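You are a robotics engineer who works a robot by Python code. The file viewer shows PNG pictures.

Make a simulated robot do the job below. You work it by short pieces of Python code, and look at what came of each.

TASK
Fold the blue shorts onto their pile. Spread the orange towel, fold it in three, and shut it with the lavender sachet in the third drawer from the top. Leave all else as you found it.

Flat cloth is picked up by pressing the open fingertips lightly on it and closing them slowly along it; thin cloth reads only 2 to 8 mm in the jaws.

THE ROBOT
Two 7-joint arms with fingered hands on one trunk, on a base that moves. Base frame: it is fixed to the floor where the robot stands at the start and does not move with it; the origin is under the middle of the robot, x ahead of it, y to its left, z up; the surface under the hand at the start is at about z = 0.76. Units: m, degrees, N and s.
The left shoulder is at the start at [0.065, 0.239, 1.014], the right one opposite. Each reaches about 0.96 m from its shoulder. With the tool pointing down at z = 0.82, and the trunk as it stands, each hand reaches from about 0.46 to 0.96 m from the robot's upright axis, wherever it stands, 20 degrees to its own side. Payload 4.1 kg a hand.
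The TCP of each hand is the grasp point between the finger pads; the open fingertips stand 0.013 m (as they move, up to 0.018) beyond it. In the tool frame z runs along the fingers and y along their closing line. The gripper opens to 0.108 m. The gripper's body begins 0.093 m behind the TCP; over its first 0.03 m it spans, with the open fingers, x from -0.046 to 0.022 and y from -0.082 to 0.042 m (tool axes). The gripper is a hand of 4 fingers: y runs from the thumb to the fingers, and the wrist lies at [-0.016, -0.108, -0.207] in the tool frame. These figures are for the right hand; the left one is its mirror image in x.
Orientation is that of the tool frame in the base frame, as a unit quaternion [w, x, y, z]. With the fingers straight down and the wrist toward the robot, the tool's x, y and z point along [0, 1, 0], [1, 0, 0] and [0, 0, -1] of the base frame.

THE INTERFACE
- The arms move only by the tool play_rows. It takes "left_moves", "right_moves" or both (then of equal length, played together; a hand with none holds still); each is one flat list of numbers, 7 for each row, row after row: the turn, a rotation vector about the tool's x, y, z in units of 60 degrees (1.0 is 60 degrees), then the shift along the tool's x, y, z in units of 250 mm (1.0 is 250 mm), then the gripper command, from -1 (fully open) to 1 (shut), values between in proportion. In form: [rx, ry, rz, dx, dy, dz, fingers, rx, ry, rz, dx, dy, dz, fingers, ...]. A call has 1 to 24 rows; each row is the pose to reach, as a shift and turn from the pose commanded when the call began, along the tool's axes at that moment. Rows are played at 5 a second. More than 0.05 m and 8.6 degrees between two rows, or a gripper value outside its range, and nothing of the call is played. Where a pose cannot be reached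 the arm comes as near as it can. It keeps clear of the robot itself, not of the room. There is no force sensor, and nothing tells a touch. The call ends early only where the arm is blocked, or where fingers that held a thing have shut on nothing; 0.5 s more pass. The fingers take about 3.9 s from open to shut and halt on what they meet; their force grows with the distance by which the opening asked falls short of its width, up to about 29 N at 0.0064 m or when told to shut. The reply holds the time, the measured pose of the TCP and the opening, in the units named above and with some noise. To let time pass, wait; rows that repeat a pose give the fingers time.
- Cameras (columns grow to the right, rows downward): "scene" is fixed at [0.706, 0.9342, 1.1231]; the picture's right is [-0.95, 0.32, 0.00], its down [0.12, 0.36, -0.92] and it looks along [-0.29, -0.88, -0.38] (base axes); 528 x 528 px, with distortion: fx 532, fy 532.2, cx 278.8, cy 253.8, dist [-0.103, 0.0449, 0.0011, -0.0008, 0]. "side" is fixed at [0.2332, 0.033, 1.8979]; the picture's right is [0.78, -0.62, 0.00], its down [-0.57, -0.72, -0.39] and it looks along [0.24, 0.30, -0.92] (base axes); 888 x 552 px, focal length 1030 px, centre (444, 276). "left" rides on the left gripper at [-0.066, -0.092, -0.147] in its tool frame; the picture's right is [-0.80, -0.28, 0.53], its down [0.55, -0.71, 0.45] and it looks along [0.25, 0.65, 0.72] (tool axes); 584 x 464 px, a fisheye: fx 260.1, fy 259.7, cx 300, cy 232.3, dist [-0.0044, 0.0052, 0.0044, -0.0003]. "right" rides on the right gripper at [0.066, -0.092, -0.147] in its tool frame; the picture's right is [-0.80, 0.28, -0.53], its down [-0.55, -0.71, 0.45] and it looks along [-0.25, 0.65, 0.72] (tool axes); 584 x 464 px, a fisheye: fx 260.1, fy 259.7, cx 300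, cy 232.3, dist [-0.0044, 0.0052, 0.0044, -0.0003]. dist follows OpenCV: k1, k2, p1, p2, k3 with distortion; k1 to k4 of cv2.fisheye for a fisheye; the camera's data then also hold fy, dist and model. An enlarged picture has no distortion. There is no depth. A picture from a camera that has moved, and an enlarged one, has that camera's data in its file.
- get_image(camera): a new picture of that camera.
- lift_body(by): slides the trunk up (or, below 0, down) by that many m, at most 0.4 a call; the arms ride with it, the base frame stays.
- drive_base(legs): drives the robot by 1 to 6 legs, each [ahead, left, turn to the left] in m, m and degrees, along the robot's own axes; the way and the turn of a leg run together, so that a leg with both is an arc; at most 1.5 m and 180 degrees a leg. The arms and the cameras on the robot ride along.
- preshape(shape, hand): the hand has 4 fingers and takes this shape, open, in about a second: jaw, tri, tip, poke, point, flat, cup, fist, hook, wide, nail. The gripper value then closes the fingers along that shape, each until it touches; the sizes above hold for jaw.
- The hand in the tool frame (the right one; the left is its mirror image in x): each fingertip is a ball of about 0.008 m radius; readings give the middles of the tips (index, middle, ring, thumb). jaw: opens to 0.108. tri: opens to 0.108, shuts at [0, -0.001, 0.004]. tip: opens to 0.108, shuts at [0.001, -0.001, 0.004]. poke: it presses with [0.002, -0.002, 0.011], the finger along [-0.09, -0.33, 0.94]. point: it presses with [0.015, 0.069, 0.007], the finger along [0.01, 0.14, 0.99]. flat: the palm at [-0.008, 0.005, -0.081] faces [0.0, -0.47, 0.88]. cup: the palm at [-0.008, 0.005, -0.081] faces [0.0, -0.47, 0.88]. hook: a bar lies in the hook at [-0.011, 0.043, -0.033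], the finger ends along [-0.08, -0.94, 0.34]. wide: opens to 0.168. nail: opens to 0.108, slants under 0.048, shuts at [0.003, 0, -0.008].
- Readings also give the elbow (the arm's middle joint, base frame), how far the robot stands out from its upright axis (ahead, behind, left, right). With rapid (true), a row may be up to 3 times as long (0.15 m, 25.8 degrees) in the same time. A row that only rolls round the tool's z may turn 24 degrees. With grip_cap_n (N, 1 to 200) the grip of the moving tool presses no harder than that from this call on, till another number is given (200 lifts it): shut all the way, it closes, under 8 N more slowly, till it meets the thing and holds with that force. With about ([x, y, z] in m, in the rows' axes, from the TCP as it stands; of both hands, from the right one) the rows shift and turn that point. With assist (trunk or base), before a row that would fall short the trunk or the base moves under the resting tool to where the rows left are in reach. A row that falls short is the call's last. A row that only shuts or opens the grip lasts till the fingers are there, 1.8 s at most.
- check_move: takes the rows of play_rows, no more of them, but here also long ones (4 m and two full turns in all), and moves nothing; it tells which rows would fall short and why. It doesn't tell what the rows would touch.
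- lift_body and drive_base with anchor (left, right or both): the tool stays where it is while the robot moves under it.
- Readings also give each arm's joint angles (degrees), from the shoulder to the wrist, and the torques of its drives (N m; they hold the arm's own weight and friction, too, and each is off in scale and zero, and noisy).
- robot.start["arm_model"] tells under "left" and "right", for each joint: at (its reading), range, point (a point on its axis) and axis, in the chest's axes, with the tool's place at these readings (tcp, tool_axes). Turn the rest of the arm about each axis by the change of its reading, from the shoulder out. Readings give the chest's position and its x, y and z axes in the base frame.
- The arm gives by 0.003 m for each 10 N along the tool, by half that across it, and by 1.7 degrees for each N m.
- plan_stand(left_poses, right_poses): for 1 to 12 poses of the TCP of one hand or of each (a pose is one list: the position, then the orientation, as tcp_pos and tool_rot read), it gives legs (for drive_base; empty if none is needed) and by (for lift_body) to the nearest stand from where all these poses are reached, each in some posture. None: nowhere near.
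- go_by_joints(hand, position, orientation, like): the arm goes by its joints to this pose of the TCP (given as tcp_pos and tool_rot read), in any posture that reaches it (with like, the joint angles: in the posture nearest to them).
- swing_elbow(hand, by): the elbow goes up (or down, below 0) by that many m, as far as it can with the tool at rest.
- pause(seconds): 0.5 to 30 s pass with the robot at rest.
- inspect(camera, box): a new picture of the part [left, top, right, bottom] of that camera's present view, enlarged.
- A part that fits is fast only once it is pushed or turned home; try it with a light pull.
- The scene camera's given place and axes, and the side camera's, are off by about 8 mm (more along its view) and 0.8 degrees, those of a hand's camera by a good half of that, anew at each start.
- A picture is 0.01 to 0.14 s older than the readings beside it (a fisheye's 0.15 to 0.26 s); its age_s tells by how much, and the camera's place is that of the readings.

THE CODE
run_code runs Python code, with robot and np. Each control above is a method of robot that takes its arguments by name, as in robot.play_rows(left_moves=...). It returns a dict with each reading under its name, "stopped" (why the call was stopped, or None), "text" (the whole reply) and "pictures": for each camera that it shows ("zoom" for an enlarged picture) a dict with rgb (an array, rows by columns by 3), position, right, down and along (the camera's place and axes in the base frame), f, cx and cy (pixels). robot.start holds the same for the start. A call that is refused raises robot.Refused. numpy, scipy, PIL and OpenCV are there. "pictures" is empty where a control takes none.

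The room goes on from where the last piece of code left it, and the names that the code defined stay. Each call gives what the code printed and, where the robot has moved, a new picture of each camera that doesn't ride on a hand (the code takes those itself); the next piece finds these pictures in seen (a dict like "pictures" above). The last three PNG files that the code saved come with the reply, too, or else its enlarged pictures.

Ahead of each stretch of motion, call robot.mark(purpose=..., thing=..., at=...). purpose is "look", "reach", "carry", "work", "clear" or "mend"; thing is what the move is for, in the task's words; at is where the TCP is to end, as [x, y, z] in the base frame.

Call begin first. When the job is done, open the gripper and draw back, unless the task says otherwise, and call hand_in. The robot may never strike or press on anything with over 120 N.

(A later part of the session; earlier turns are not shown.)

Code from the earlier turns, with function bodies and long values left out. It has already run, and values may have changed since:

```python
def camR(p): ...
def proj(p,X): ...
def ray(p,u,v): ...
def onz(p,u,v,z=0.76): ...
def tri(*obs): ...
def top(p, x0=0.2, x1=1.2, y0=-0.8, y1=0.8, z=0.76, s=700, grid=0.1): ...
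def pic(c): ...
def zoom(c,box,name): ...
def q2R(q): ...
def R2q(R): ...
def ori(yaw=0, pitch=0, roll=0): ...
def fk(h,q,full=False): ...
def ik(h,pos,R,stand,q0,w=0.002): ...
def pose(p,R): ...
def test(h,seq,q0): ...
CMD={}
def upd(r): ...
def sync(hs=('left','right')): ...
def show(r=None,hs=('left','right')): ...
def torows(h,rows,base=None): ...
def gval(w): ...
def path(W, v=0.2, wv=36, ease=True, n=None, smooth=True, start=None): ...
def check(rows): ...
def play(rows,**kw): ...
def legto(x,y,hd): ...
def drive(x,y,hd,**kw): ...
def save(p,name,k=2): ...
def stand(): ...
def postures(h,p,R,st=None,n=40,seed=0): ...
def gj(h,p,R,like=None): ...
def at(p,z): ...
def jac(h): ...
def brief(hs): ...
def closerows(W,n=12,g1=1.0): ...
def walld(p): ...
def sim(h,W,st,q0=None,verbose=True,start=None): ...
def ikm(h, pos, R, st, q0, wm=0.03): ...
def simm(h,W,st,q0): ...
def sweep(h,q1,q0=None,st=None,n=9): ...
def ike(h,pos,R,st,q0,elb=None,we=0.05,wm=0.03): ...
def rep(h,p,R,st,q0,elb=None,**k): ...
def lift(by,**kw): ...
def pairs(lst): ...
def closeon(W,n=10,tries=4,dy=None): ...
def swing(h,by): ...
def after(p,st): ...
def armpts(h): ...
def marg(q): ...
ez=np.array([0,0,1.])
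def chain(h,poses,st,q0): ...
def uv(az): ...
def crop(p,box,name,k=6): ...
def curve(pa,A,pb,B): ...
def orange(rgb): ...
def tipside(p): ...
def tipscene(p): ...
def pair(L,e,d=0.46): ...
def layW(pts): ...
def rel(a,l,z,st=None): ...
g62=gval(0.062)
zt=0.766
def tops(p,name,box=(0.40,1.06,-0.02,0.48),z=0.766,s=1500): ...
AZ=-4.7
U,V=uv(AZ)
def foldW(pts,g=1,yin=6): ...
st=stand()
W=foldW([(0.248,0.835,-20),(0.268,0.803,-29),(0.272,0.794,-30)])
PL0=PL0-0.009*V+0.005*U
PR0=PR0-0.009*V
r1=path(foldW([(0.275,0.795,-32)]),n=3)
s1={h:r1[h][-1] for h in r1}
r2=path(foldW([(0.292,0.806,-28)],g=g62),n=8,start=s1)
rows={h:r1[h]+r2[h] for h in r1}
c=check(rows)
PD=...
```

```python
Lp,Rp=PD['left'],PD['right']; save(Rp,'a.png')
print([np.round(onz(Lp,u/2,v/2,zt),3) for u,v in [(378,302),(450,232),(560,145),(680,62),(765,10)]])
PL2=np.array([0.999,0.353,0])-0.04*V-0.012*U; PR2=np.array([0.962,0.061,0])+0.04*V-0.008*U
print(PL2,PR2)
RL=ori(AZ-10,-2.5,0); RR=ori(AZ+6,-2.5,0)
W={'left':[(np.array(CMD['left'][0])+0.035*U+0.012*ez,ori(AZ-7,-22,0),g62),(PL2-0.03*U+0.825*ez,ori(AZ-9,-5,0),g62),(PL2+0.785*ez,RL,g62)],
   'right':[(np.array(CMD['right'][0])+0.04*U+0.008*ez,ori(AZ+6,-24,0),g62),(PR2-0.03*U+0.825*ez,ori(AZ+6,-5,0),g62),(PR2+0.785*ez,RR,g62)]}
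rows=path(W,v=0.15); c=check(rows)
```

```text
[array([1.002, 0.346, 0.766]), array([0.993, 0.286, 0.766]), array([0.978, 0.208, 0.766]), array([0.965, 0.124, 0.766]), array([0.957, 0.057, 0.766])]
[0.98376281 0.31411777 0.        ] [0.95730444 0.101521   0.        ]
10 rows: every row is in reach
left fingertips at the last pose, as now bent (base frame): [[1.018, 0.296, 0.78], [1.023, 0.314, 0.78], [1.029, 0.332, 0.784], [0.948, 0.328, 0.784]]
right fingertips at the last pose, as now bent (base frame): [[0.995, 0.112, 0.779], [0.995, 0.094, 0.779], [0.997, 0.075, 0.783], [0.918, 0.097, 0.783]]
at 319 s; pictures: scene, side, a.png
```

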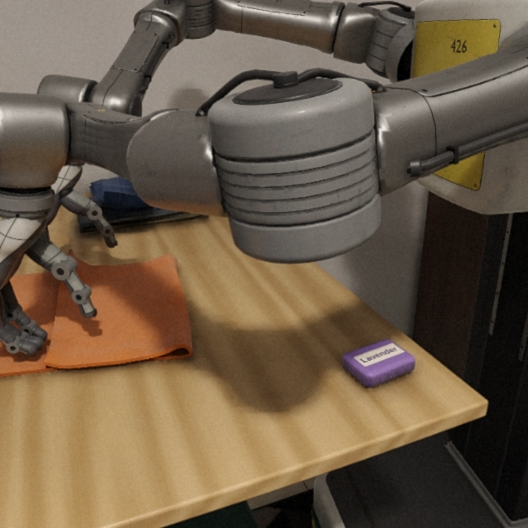

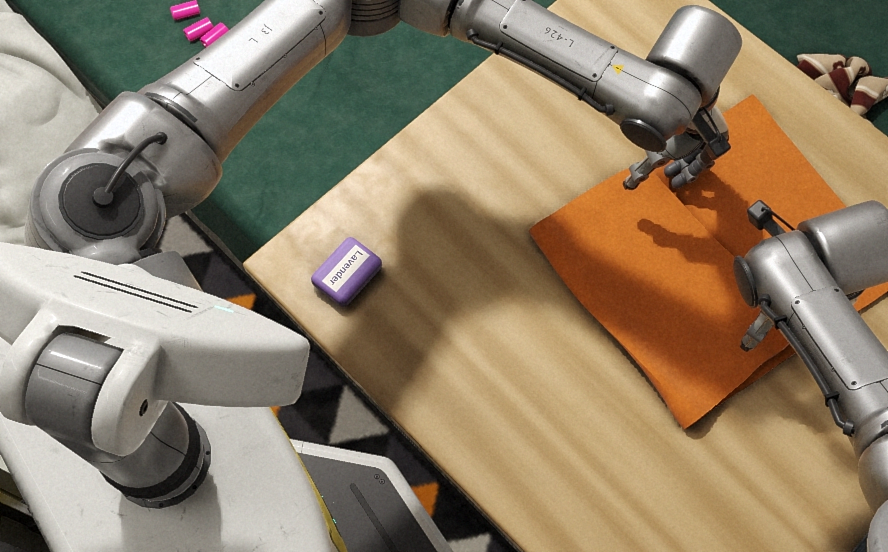

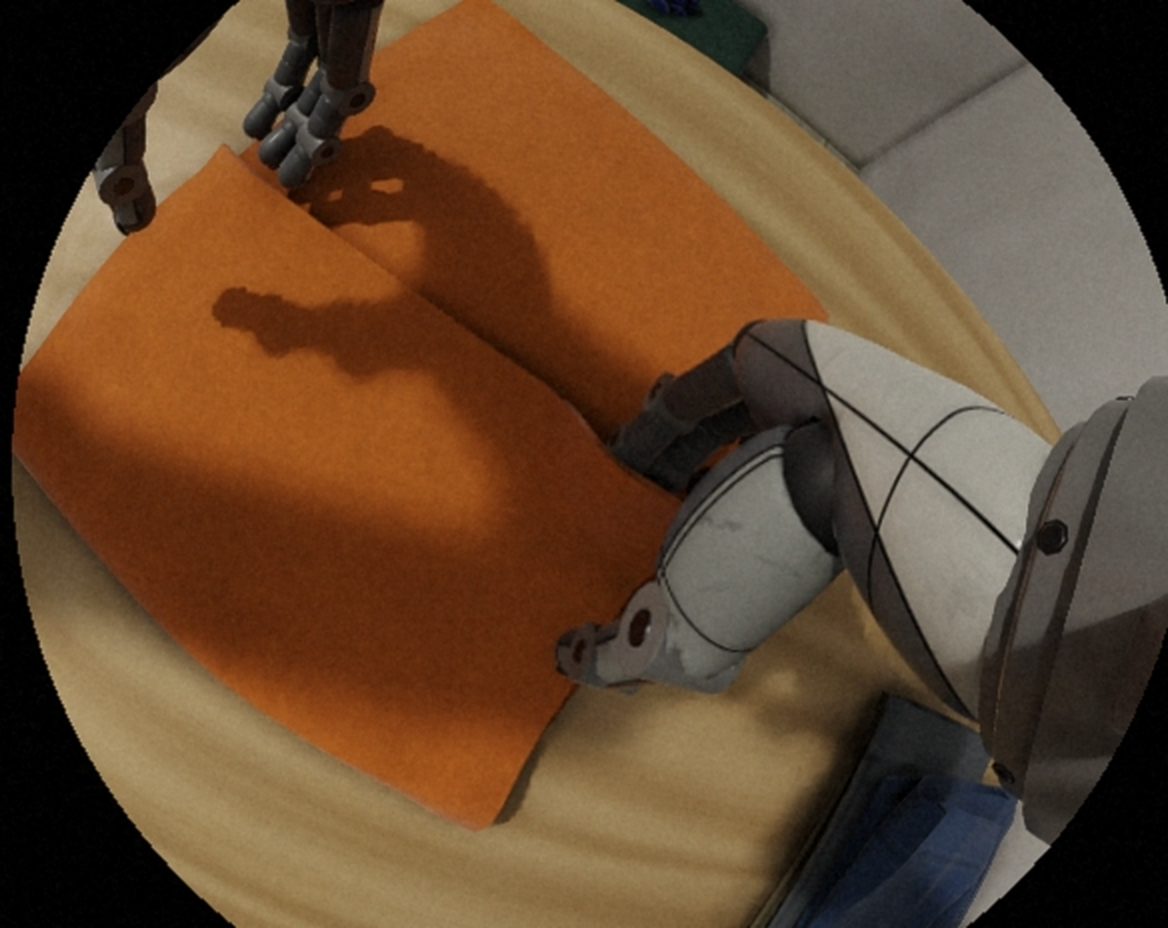

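```python
PL2=np.array([0.986,0.311,0]); PR2=np.array([0.954,0.101,0])
RL=ori(-13,-2.5,0); RR=ori(-3.5,-2.5,0)
W={'left':[(np.array(CMD['left'][0])+0.035*U+0.012*ez,ori(AZ-7,-22,0),g62),(PL2-0.03*U+0.82*ez,ori(-13,-5,0),g62),(PL2-0.003*U+0.795*ez,RL,g62),(PL2+0.7765*ez,RL,g62)],
   'right':[(np.array(CMD['right'][0])+0.04*U+0.008*ez,ori(AZ+6,-24,0),g62),(PR2-0.03*U+0.82*ez,ori(-3,-5,0),g62),(PR2-0.003*U+0.795*ez,RR,g62),(PR2+0.7765*ez,RR,g62)]}
rows=path(W,v=0.13); c=check(rows)
if 'short' not in c['text']:
    robot.mark(purpose='reach',thing='far edge of the orange towel',at=list(PL2+0.775*ez))
    play(rows); brief(['left','right'])
    PE={c:pic(c) for c in ['left','right','side']}
    save(PE['left'],'c.png')
    ZL=zoom('left',[240,170,440,370],'a.png'); ZR=zoom('right',[144,170,344,370],'b.png')
```

```text
11 rows: every row is in reach
left fingertips at the last pose, as now bent (base frame): [[1.021, 0.294, 0.771], [1.025, 0.312, 0.771], [1.031, 0.33, 0.775], [0.95, 0.324, 0.775]]
right fingertips at the last pose, as now bent (base frame): [[0.992, 0.108, 0.77], [0.991, 0.09, 0.77], [0.991, 0.071, 0.774], [0.914, 0.1, 0.775]]
l cmd [0.986  0.311  0.7765] d [1.  0.4 0.3] ang [ 0.2  0.1 -0.2] w 0.0615 tipz [3.7, 3.9, -0.9, 3.6] tipy [38.6, 38.1, 39.4, -38.8] tq [24.83, 12.29, 7.78, 1.7, -1.52, 0.68, 0.33]
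r cmd [0.954  0.101  0.7765] d [ 0.2  0.5 -0.2] ang [0.2 0.2 0.1] w 0.0602 tipz [4.3, 3.7, 0.0, 2.7] tipy [37.6, 38.3, 38.3, -38.9] tq [25.97, 8.83, 7.51, -2.25, -1.1, 0.44, 0.2]
at 323 s; pictures: scene, side, c.png, a.png, b.png
```

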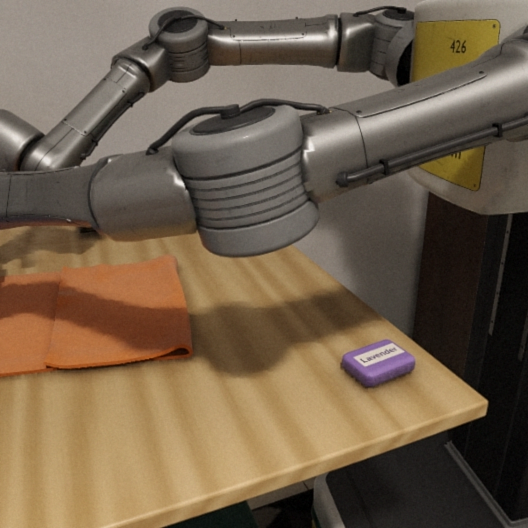

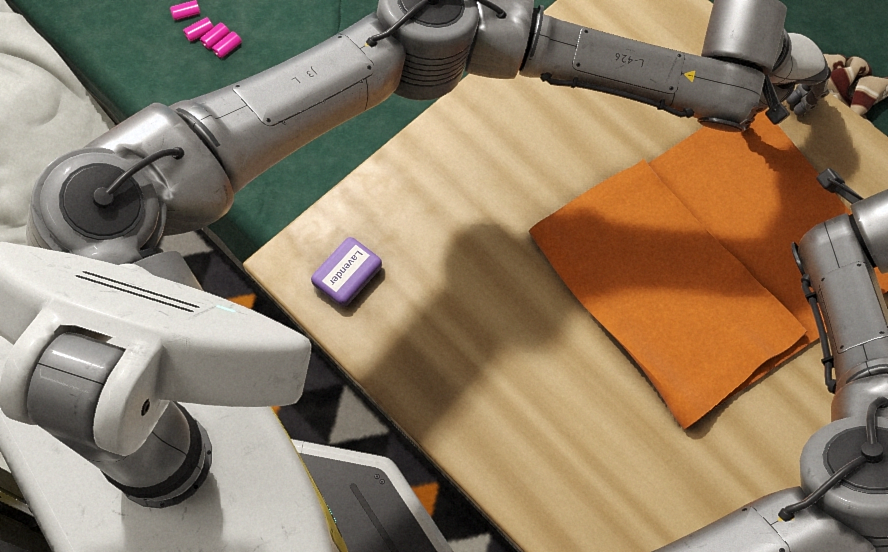

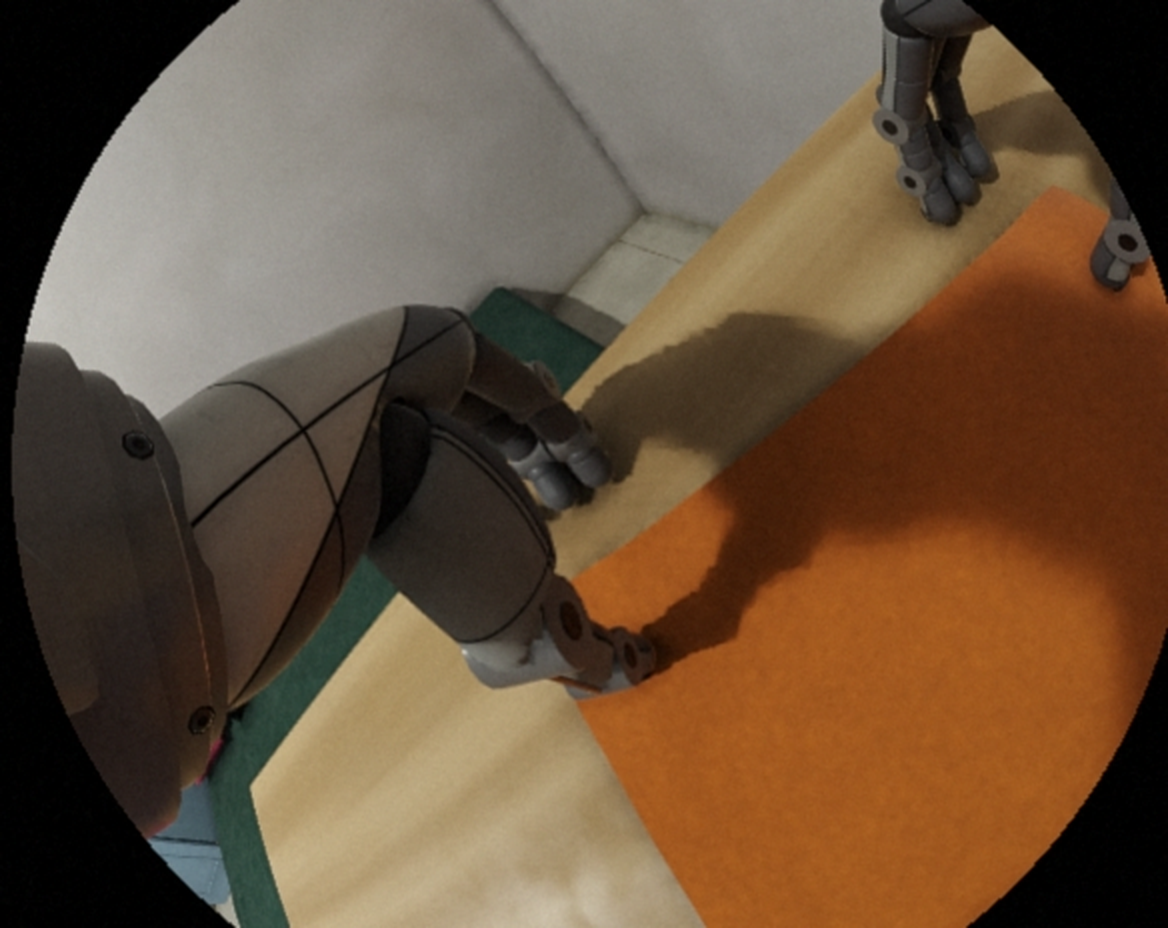

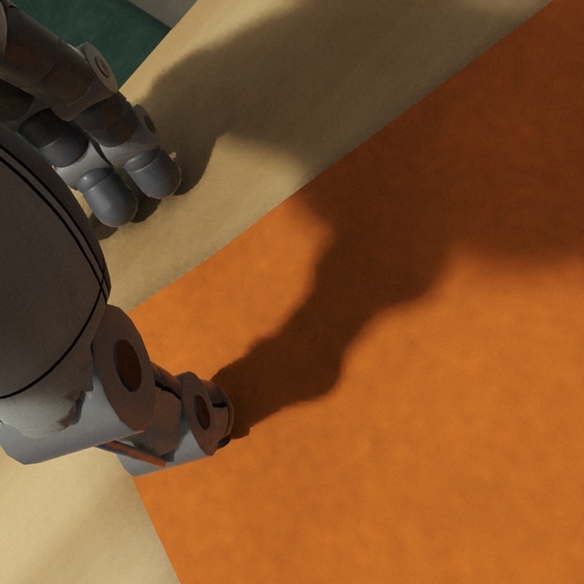

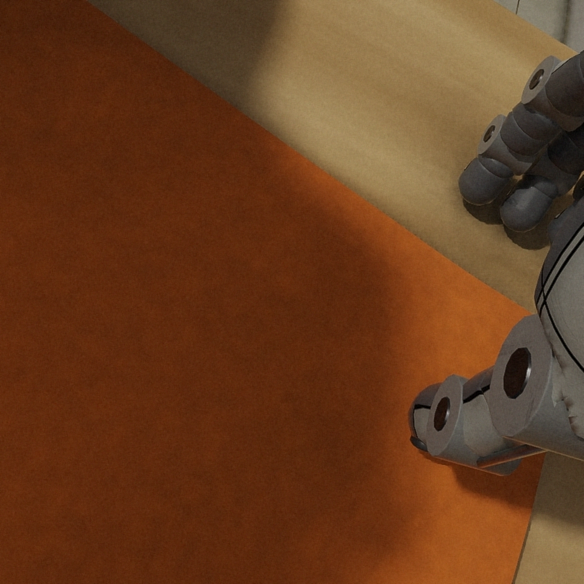

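```python
zp=0.7732
play(path({'left':[(PL2+zp*ez,RL,g62)],'right':[(PR2+(zp+0.0003)*ez,RR,g62)]},n=2)); brief(['left','right'])
closeon({'left':(PL2+(zp-0.0005)*ez,RL),'right':(PR2+(zp-0.0002)*ez,RR)},n=12); brief(['left','right'])
PE={c:pic(c) for c in ['left','right','side']}
ZL=zoom('left',[240,170,440,370],'a.png'); ZR=zoom('right',[144,170,344,370],'b.png'); tops(PE['side'],'c.png',z=0.77)
```

```text
l cmd [0.986  0.311  0.7732] d [-0.2  0.1  1.8] ang [ 0.1 -0.1 -0.2] w 0.0617 tipz [4.5, 4.0, -0.9, 3.6] tipy [39.0, 39.7, 39.4, -38.8] tq [23.22, 11.27, 7.34, 1.17, -1.35, 0.48, 0.34]
r cmd [0.954  0.101  0.7735] d [0.  0.7 1. ] ang [0.3 0.1 0.1] w 0.0602 tipz [4.3, 3.7, 0.0, 2.7] tipy [37.6, 38.3, 38.3, -38.9] tq [24.2, 7.57, 6.84, -2.35, -1.12, 0.38, 0.21]
l cmd [0.986  0.311  0.7727] d [0.1 0.3 1.9] ang [ 0.2 -0.1 -0.2] w 0.0 tipz [5.9, -0.8, 0.1, 2.1] tipy [6.4, -7.2, 1.1, 2.6] tq [22.79, 11.06, 6.74, 1.61, -1.43, 0.7, 0.26]
r cmd [0.954 0.101 0.773] d [-0.5  0.7  0.8] ang [0.2 0.2 0.1] w 0.0015 tipz [4.3, 3.8, 0.1, 1.5] tipy [9.2, 9.8, 4.0, -2.7] tq [24.21, 7.42, 7.68, -1.78, -0.88, 0.37, 0.12]
at 333 s; pictures: scene, side, a.png, b.png, c.png
```

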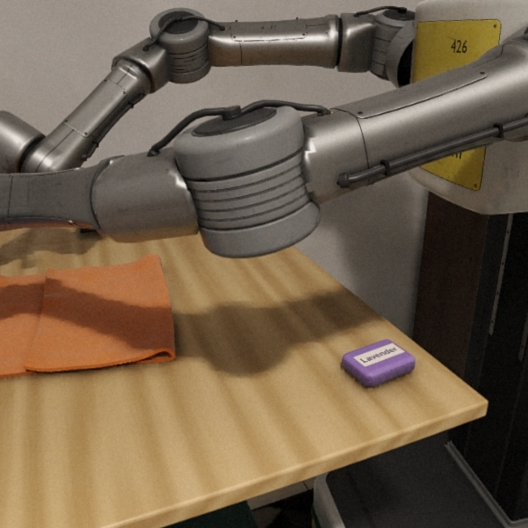

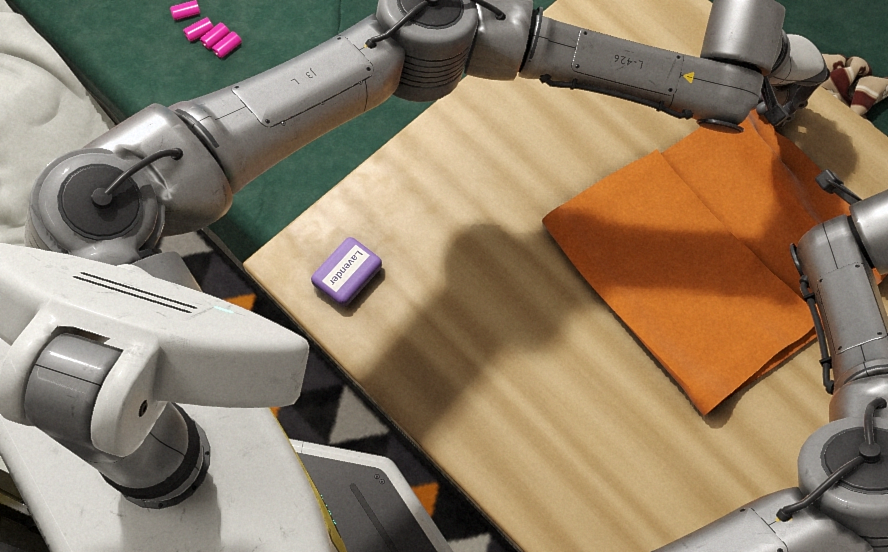

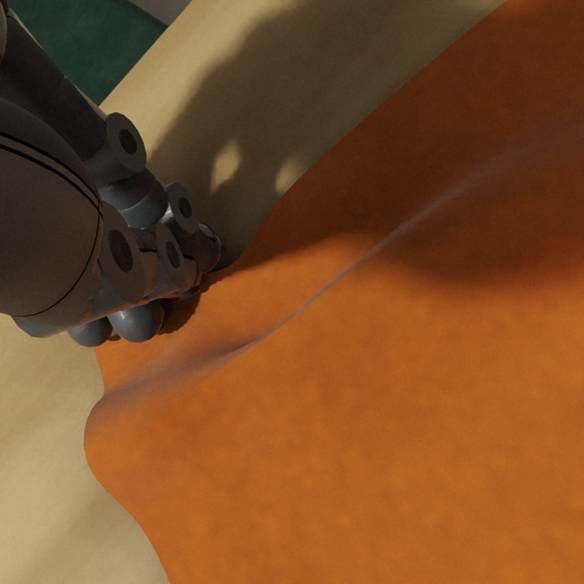

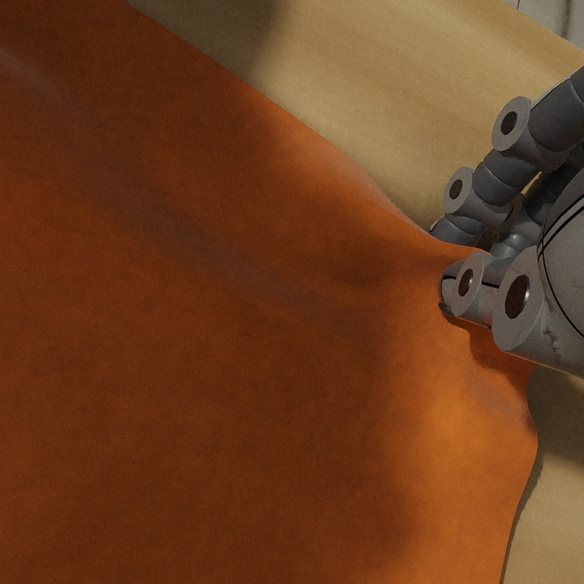

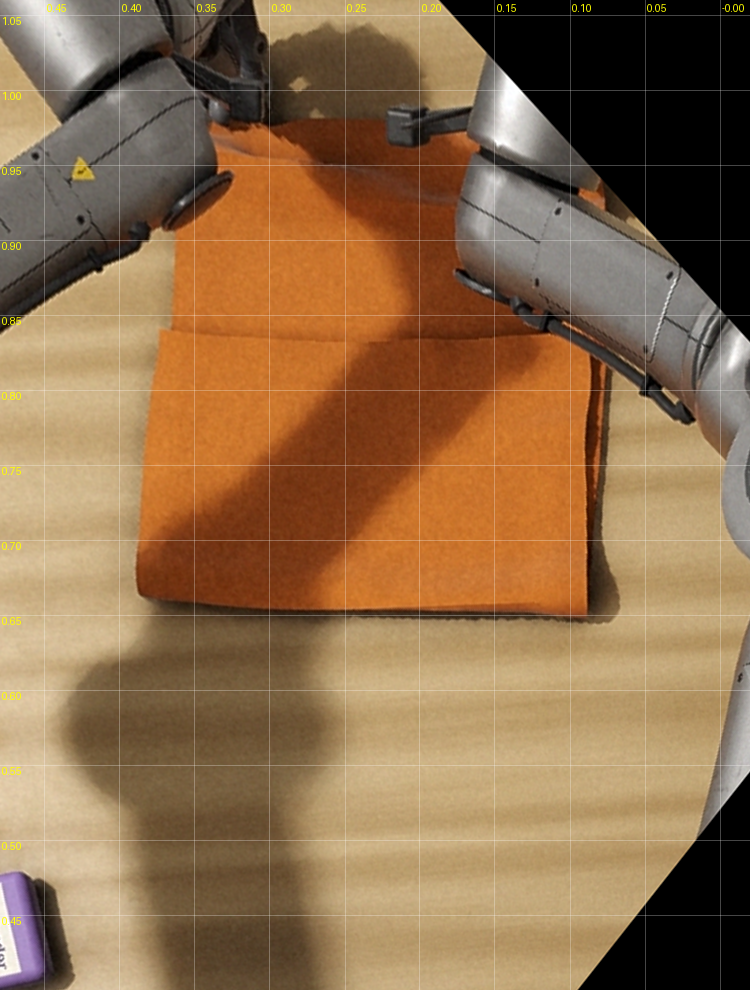

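```python
robot.mark(purpose='mend',thing='far edge of the orange towel',at=[0.998,0.308,0.775])
PL2=np.array([0.998,0.309,0]); RL=ori(-13,-0.5,0)
rows=path({'left':[(np.array([0.99,0.31,0.784]),RL,gval(0.03)),(PL2+0.781*ez,RL,g62)]},n=9)
c=check(rows)
play(rows); brief(['left','right'])
PE={c:pic(c) for c in ['left','right','side']}
save(PE['left'],'c.png'); save(PE['right'],'b.png')
ZL=zoom('left',[240,170,440,370],'a.png')
```

```text
9 rows: every row is in reach
left fingertips at the last pose, as now bent (base frame): [[1.003, 0.297, 0.775], [0.993, 0.322, 0.783], [1.005, 0.336, 0.781], [1.0, 0.306, 0.779]]
l cmd [0.998 0.309 0.781] d [0.4 0.2 0.7] ang [-0.1 -0.  -0.2] w 0.0423 tipz [3.9, 4.2, -0.4, 2.8] tipy [30.1, 30.0, 30.4, -29.8] tq [25.43, 12.76, 7.75, 1.79, -1.72, 0.71, 0.37]
r cmd [0.954 0.101 0.773] d [-0.2  0.7  1.3] ang [0.3 0.1 0.1] w 0.0017 tipz [4.9, 4.2, 0.1, 0.8] tipy [12.3, 8.9, 4.0, -3.1] tq [23.12, 6.97, 6.83, -2.21, -0.89, 0.39, 0.15]
at 336 s; pictures: scene, side, c.png, b.png, a.png
```

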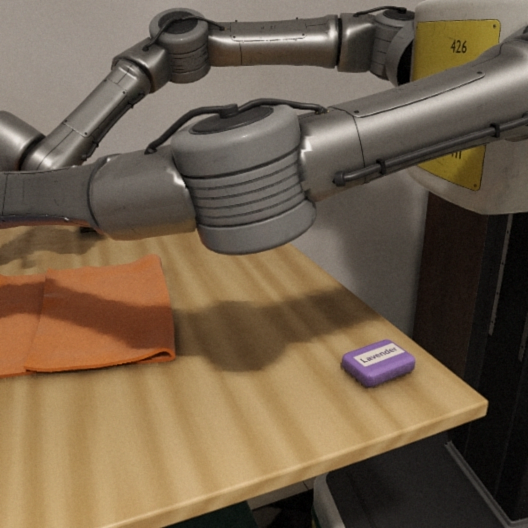

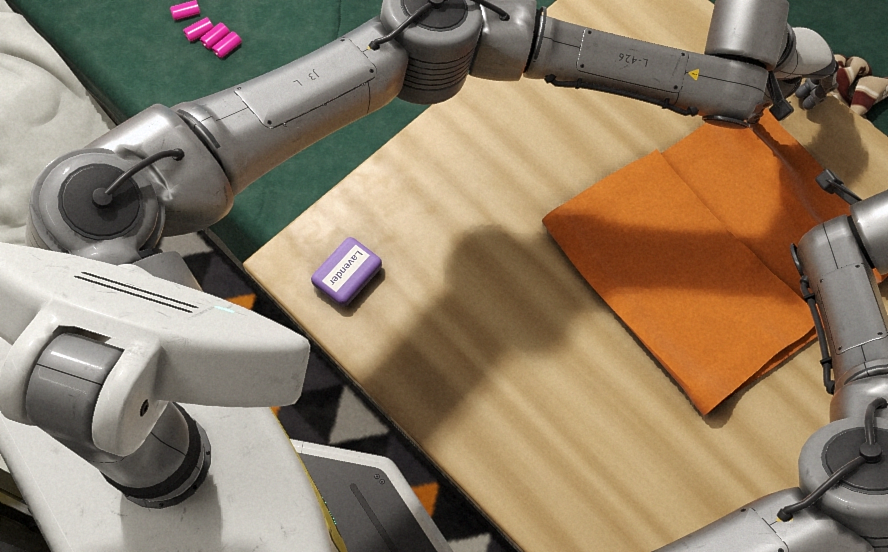

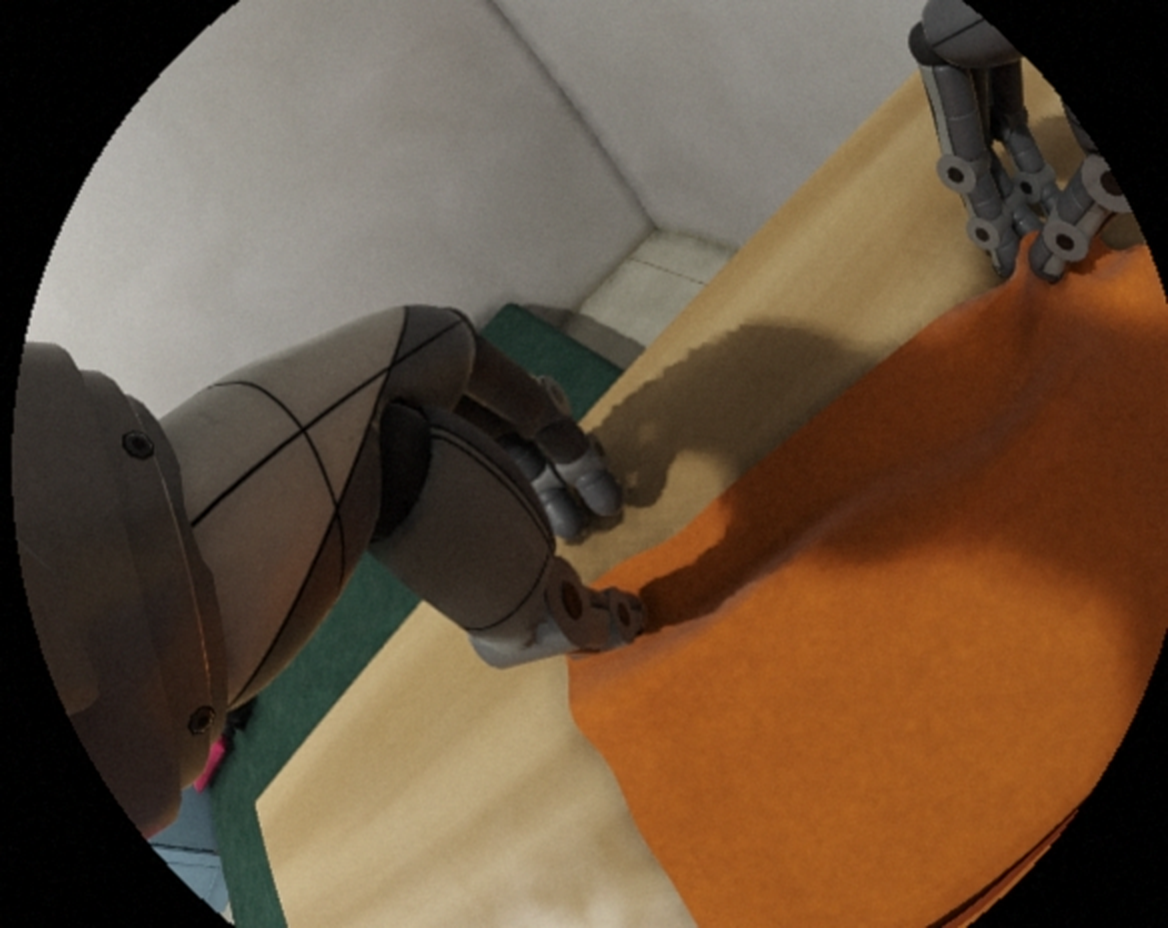

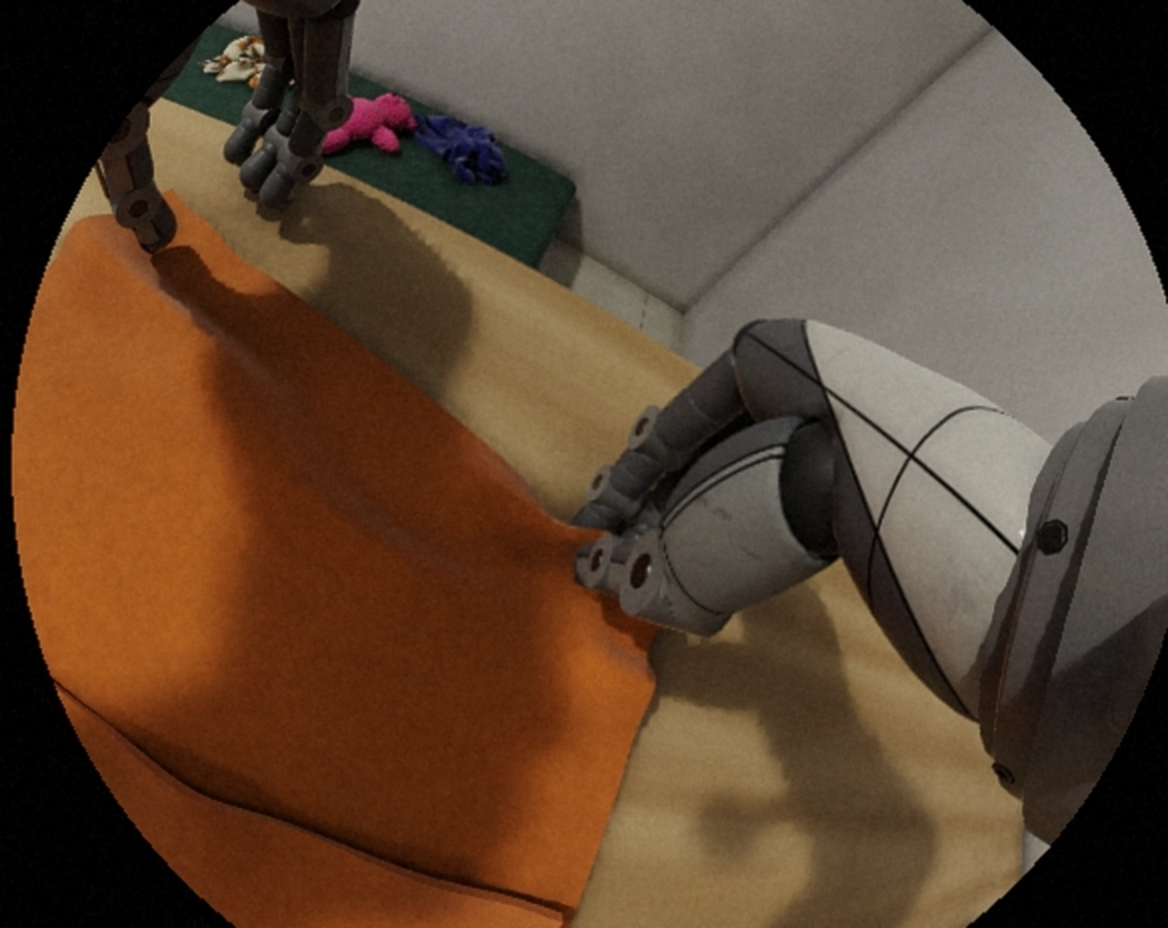

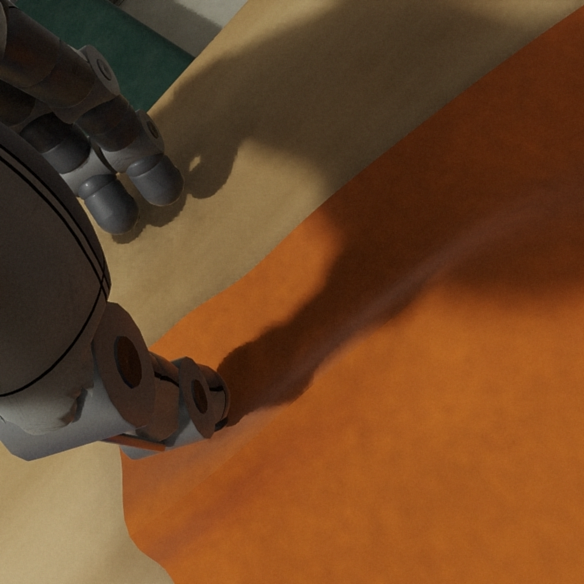

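```python
print('edge',[np.round(onz(ZL,u,v,0.766),3) for u,v in [(150,345),(200,305),(250,268),(330,200)]])
print('crest',[np.round(onz(ZL,u,v,0.778),3) for u,v in [(125,500),(200,450),(260,410),(350,325)]])
print('base',[np.round(onz(ZL,u,v,0.766),3) for u,v in [(168,578),(260,500),(350,410)]])
print('side edge',[np.round(onz(ZL,u,v,0.766),3) for u,v in [(120,450),(168,578)]], np.round(onz(PE['right'],172/2,189/2,0.766),3))
print(tri((ZL,126,520),(PE['right'],80/2,216/2)))
```

```text
edge [array([1.   , 0.326, 0.766]), array([0.998, 0.306, 0.766]), array([0.996, 0.286, 0.766]), array([0.994, 0.255, 0.766])]
crest [array([0.963, 0.35 , 0.778]), array([0.959, 0.325, 0.778]), array([0.957, 0.306, 0.778]), array([0.957, 0.275, 0.778])]
base [array([0.945, 0.354, 0.766]), array([0.945, 0.322, 0.766]), array([0.946, 0.29 , 0.766])]
side edge [array([0.981, 0.351, 0.766]), array([0.945, 0.354, 0.766])] [1.005 0.343 0.766]
(array([0.96059233, 0.35286005, 0.77589565]), [0.0007746096841035311, 0.0007746096841032323])
at 336 s; pictures: none, as the robot has not moved
```

```python
PL2=np.array([0.977,0.313,0]); RL=ori(-11,-1,0)
rows=path({'left':[(np.array([0.992,0.310,0.794]),RL,g62),(PL2+0.792*ez,RL,g62),(PL2+0.7728*ez,RL,g62)]},v=0.08)
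play(rows); brief(['left'])
closeon({'left':(PL2+0.7723*ez,RL)},n=12); brief(['left','right'])
PE={c:pic(c) for c in ['left','right','side']}
ZL=zoom('left',[240,170,440,370],'a.png'); save(PE['right'],'b.png'); tops(PE['side'],'c.png',z=0.77)
```

```text
l cmd [0.977  0.313  0.7728] d [-0.5  0.3  1.4] ang [-0.1  0.1 -0.2] w 0.0595 tipz [4.1, 4.7, 0.0, 2.7] tipy [38.3, 38.3, 38.1, -37.5] tq [23.59, 11.89, 8.07, 1.65, -1.28, 0.21, 0.2]
l cmd [0.977  0.313  0.7723] d [0.2 0.6 2.8] ang [-0.1 -0.  -0.2] w 0.0028 tipz [6.1, 3.8, 0.6, 1.3] tipy [8.8, 9.9, 3.0, -3.9] tq [21.45, 9.63, 7.18, 1.25, -0.99, 0.33, 0.24]
r cmd [0.954 0.101 0.773] d [-0.4  0.7  1.3] ang [0.3 0.1 0.1] w 0.0017 tipz [4.9, 4.2, 0.1, 0.8] tipy [12.3, 8.9, 4.0, -3.1] tq [23.35, 6.46, 7.52, -1.55, -0.8, 0.37, 0.1]
at 342 s; pictures: scene, side, a.png, b.png, c.png
```

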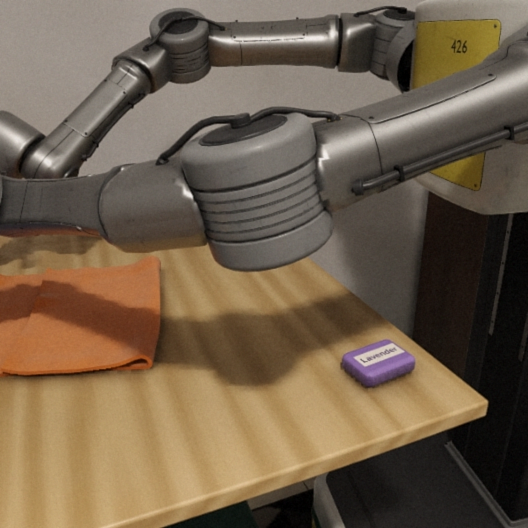

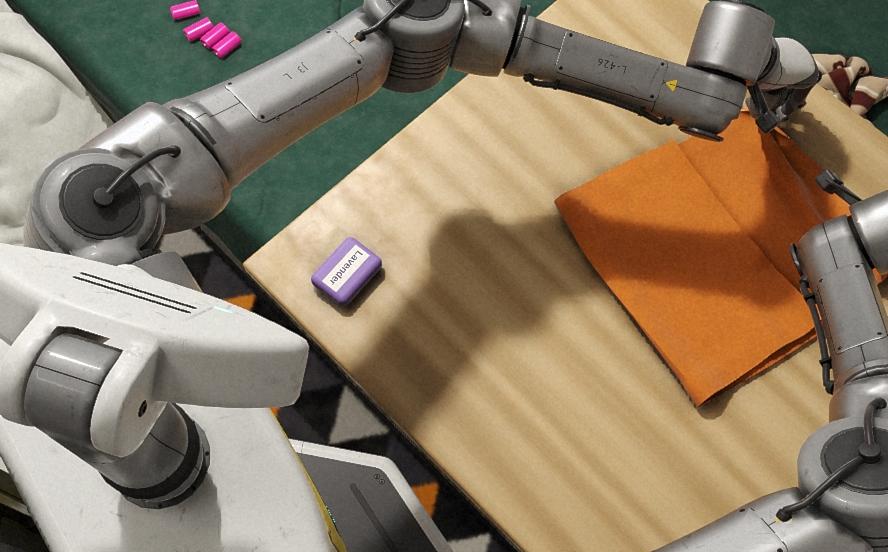

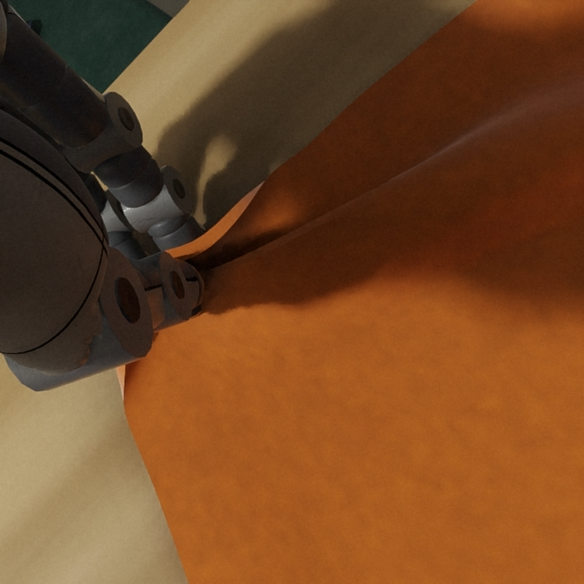

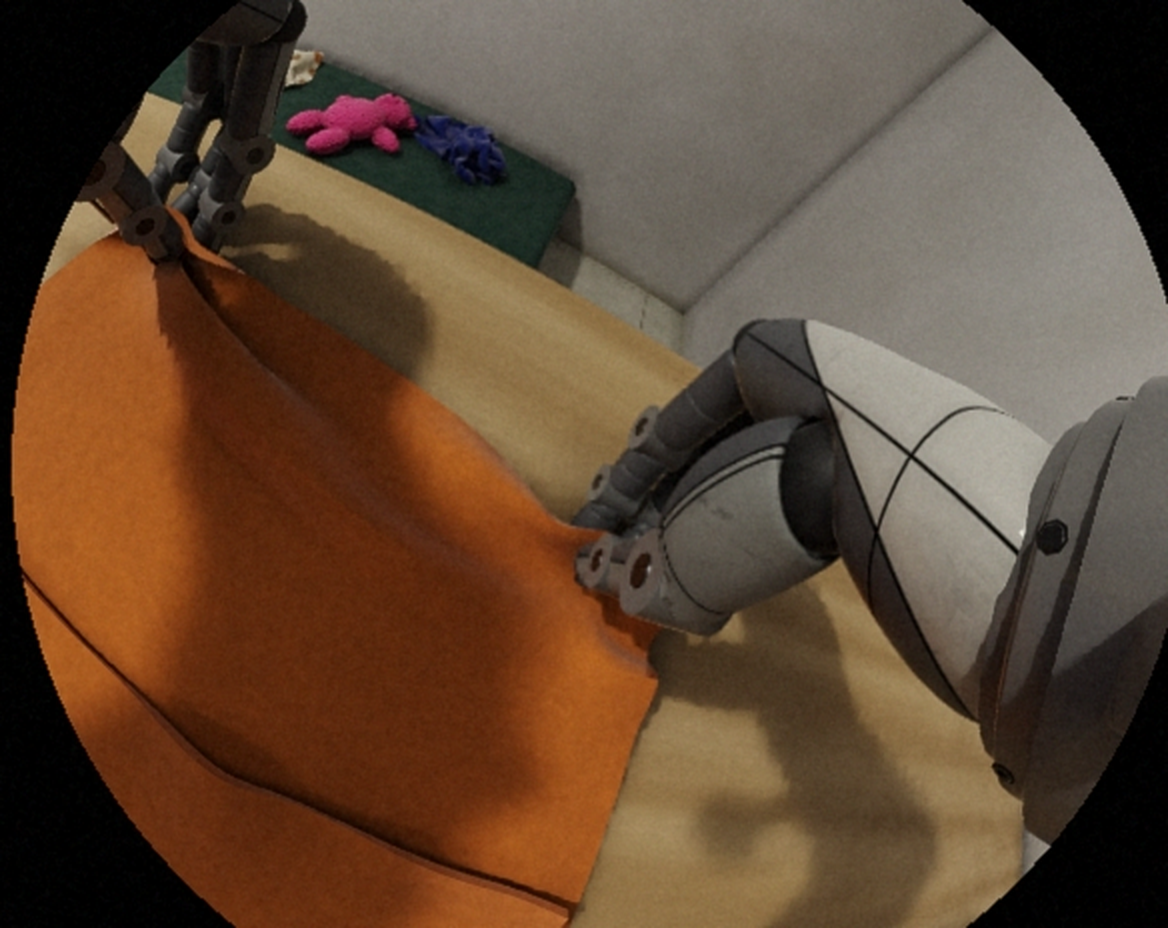

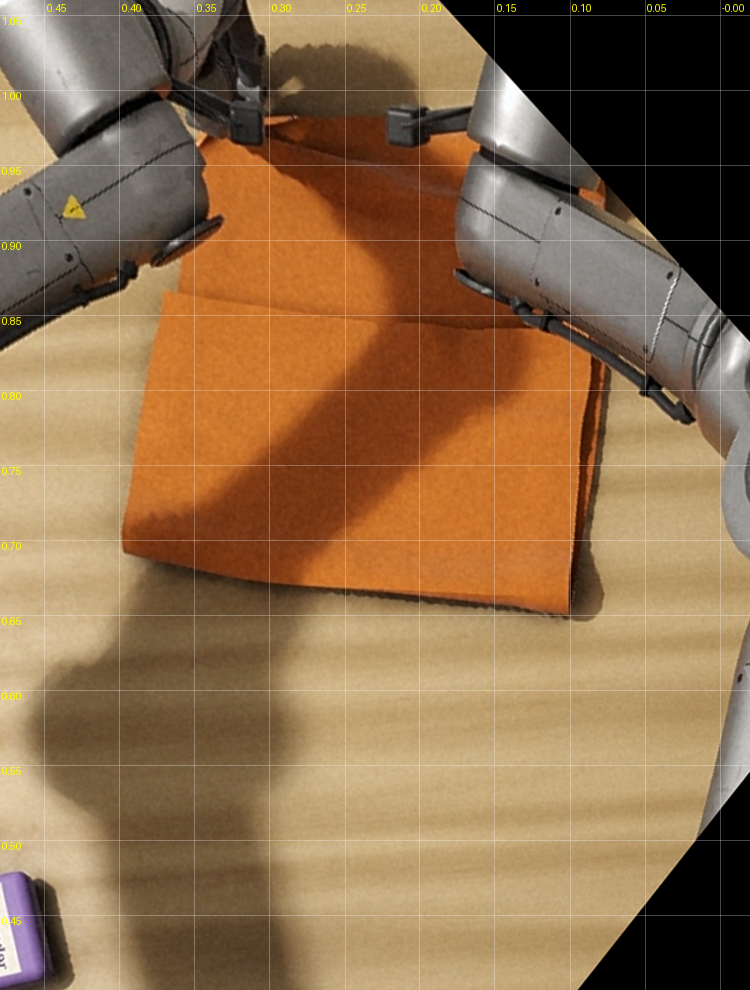

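```python
AZ=-9; U,V=uv(AZ)
PL0=np.array([0.977,0.3135,0]); PR0=np.array([0.954,0.1015,0])
def foldW2(pts,g=1,dv=0):
    return {'left':[(PL0-dl*U+z*ez+(0.001+dv)*V,ori(AZ-4,p,0),g) for dl,dr,z,p in pts],'right':[(PR0-dr*U+z*ez+(dv-0.001)*V,ori(AZ+5,p,0),g) for dl,dr,z,p in pts]}
W=foldW2([(0.004,0.004,0.80,0),(0.04,0.04,0.845,5),(0.11,0.115,0.868,14),(0.165,0.175,0.845,24),(0.198,0.213,0.814,30),(0.207,0.226,0.804,32)])
rows=path(W,v=0.11); c=check(rows)
if 'short' not in c['text']:
    robot.mark(purpose='work',thing='orange towel',at=list(W['left'][-1][0]))
    play(rows); brief(['left','right'])
    PE={c:pic(c) for c in ['left','right','side']}
    ZC=zoom('scene',[0,230,200,400],'a.png'); save(PE['left'],'b.png'); tops(PE['side'],'c.png',z=0.775)
```

```text
16 rows: every row is in reach
left fingertips at the last pose, as now bent (base frame): [[0.781, 0.336, 0.805], [0.786, 0.356, 0.806], [0.781, 0.373, 0.806], [0.77, 0.346, 0.801]]
right fingertips at the last pose, as now bent (base frame): [[0.744, 0.143, 0.806], [0.739, 0.125, 0.805], [0.732, 0.108, 0.806], [0.728, 0.138, 0.801]]
l cmd [0.7727 0.3469 0.804 ] d [0.5 0.7 0.5] ang [0.  0.3 0.2] w 0.0 tipz [5.8, 4.8, -0.4, 2.3] tipy [7.7, 9.4, 1.4, -2.8] tq [15.86, 11.94, 8.66, 4.43, -1.8, 0.07, 0.28]
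r cmd [0.7306 0.1359 0.804 ] d [-0.6  0.4 -0.4] ang [ 0.1  0.2 -0.1] w 0.0015 tipz [4.2, 5.5, -0.1, 0.7] tipy [13.7, 10.1, 3.8, -2.0] tq [17.75, 6.13, 7.88, 3.6, -1.49, -0.54, 0.26]
at 347 s; pictures: scene, side, a.png, b.png, c.png
```

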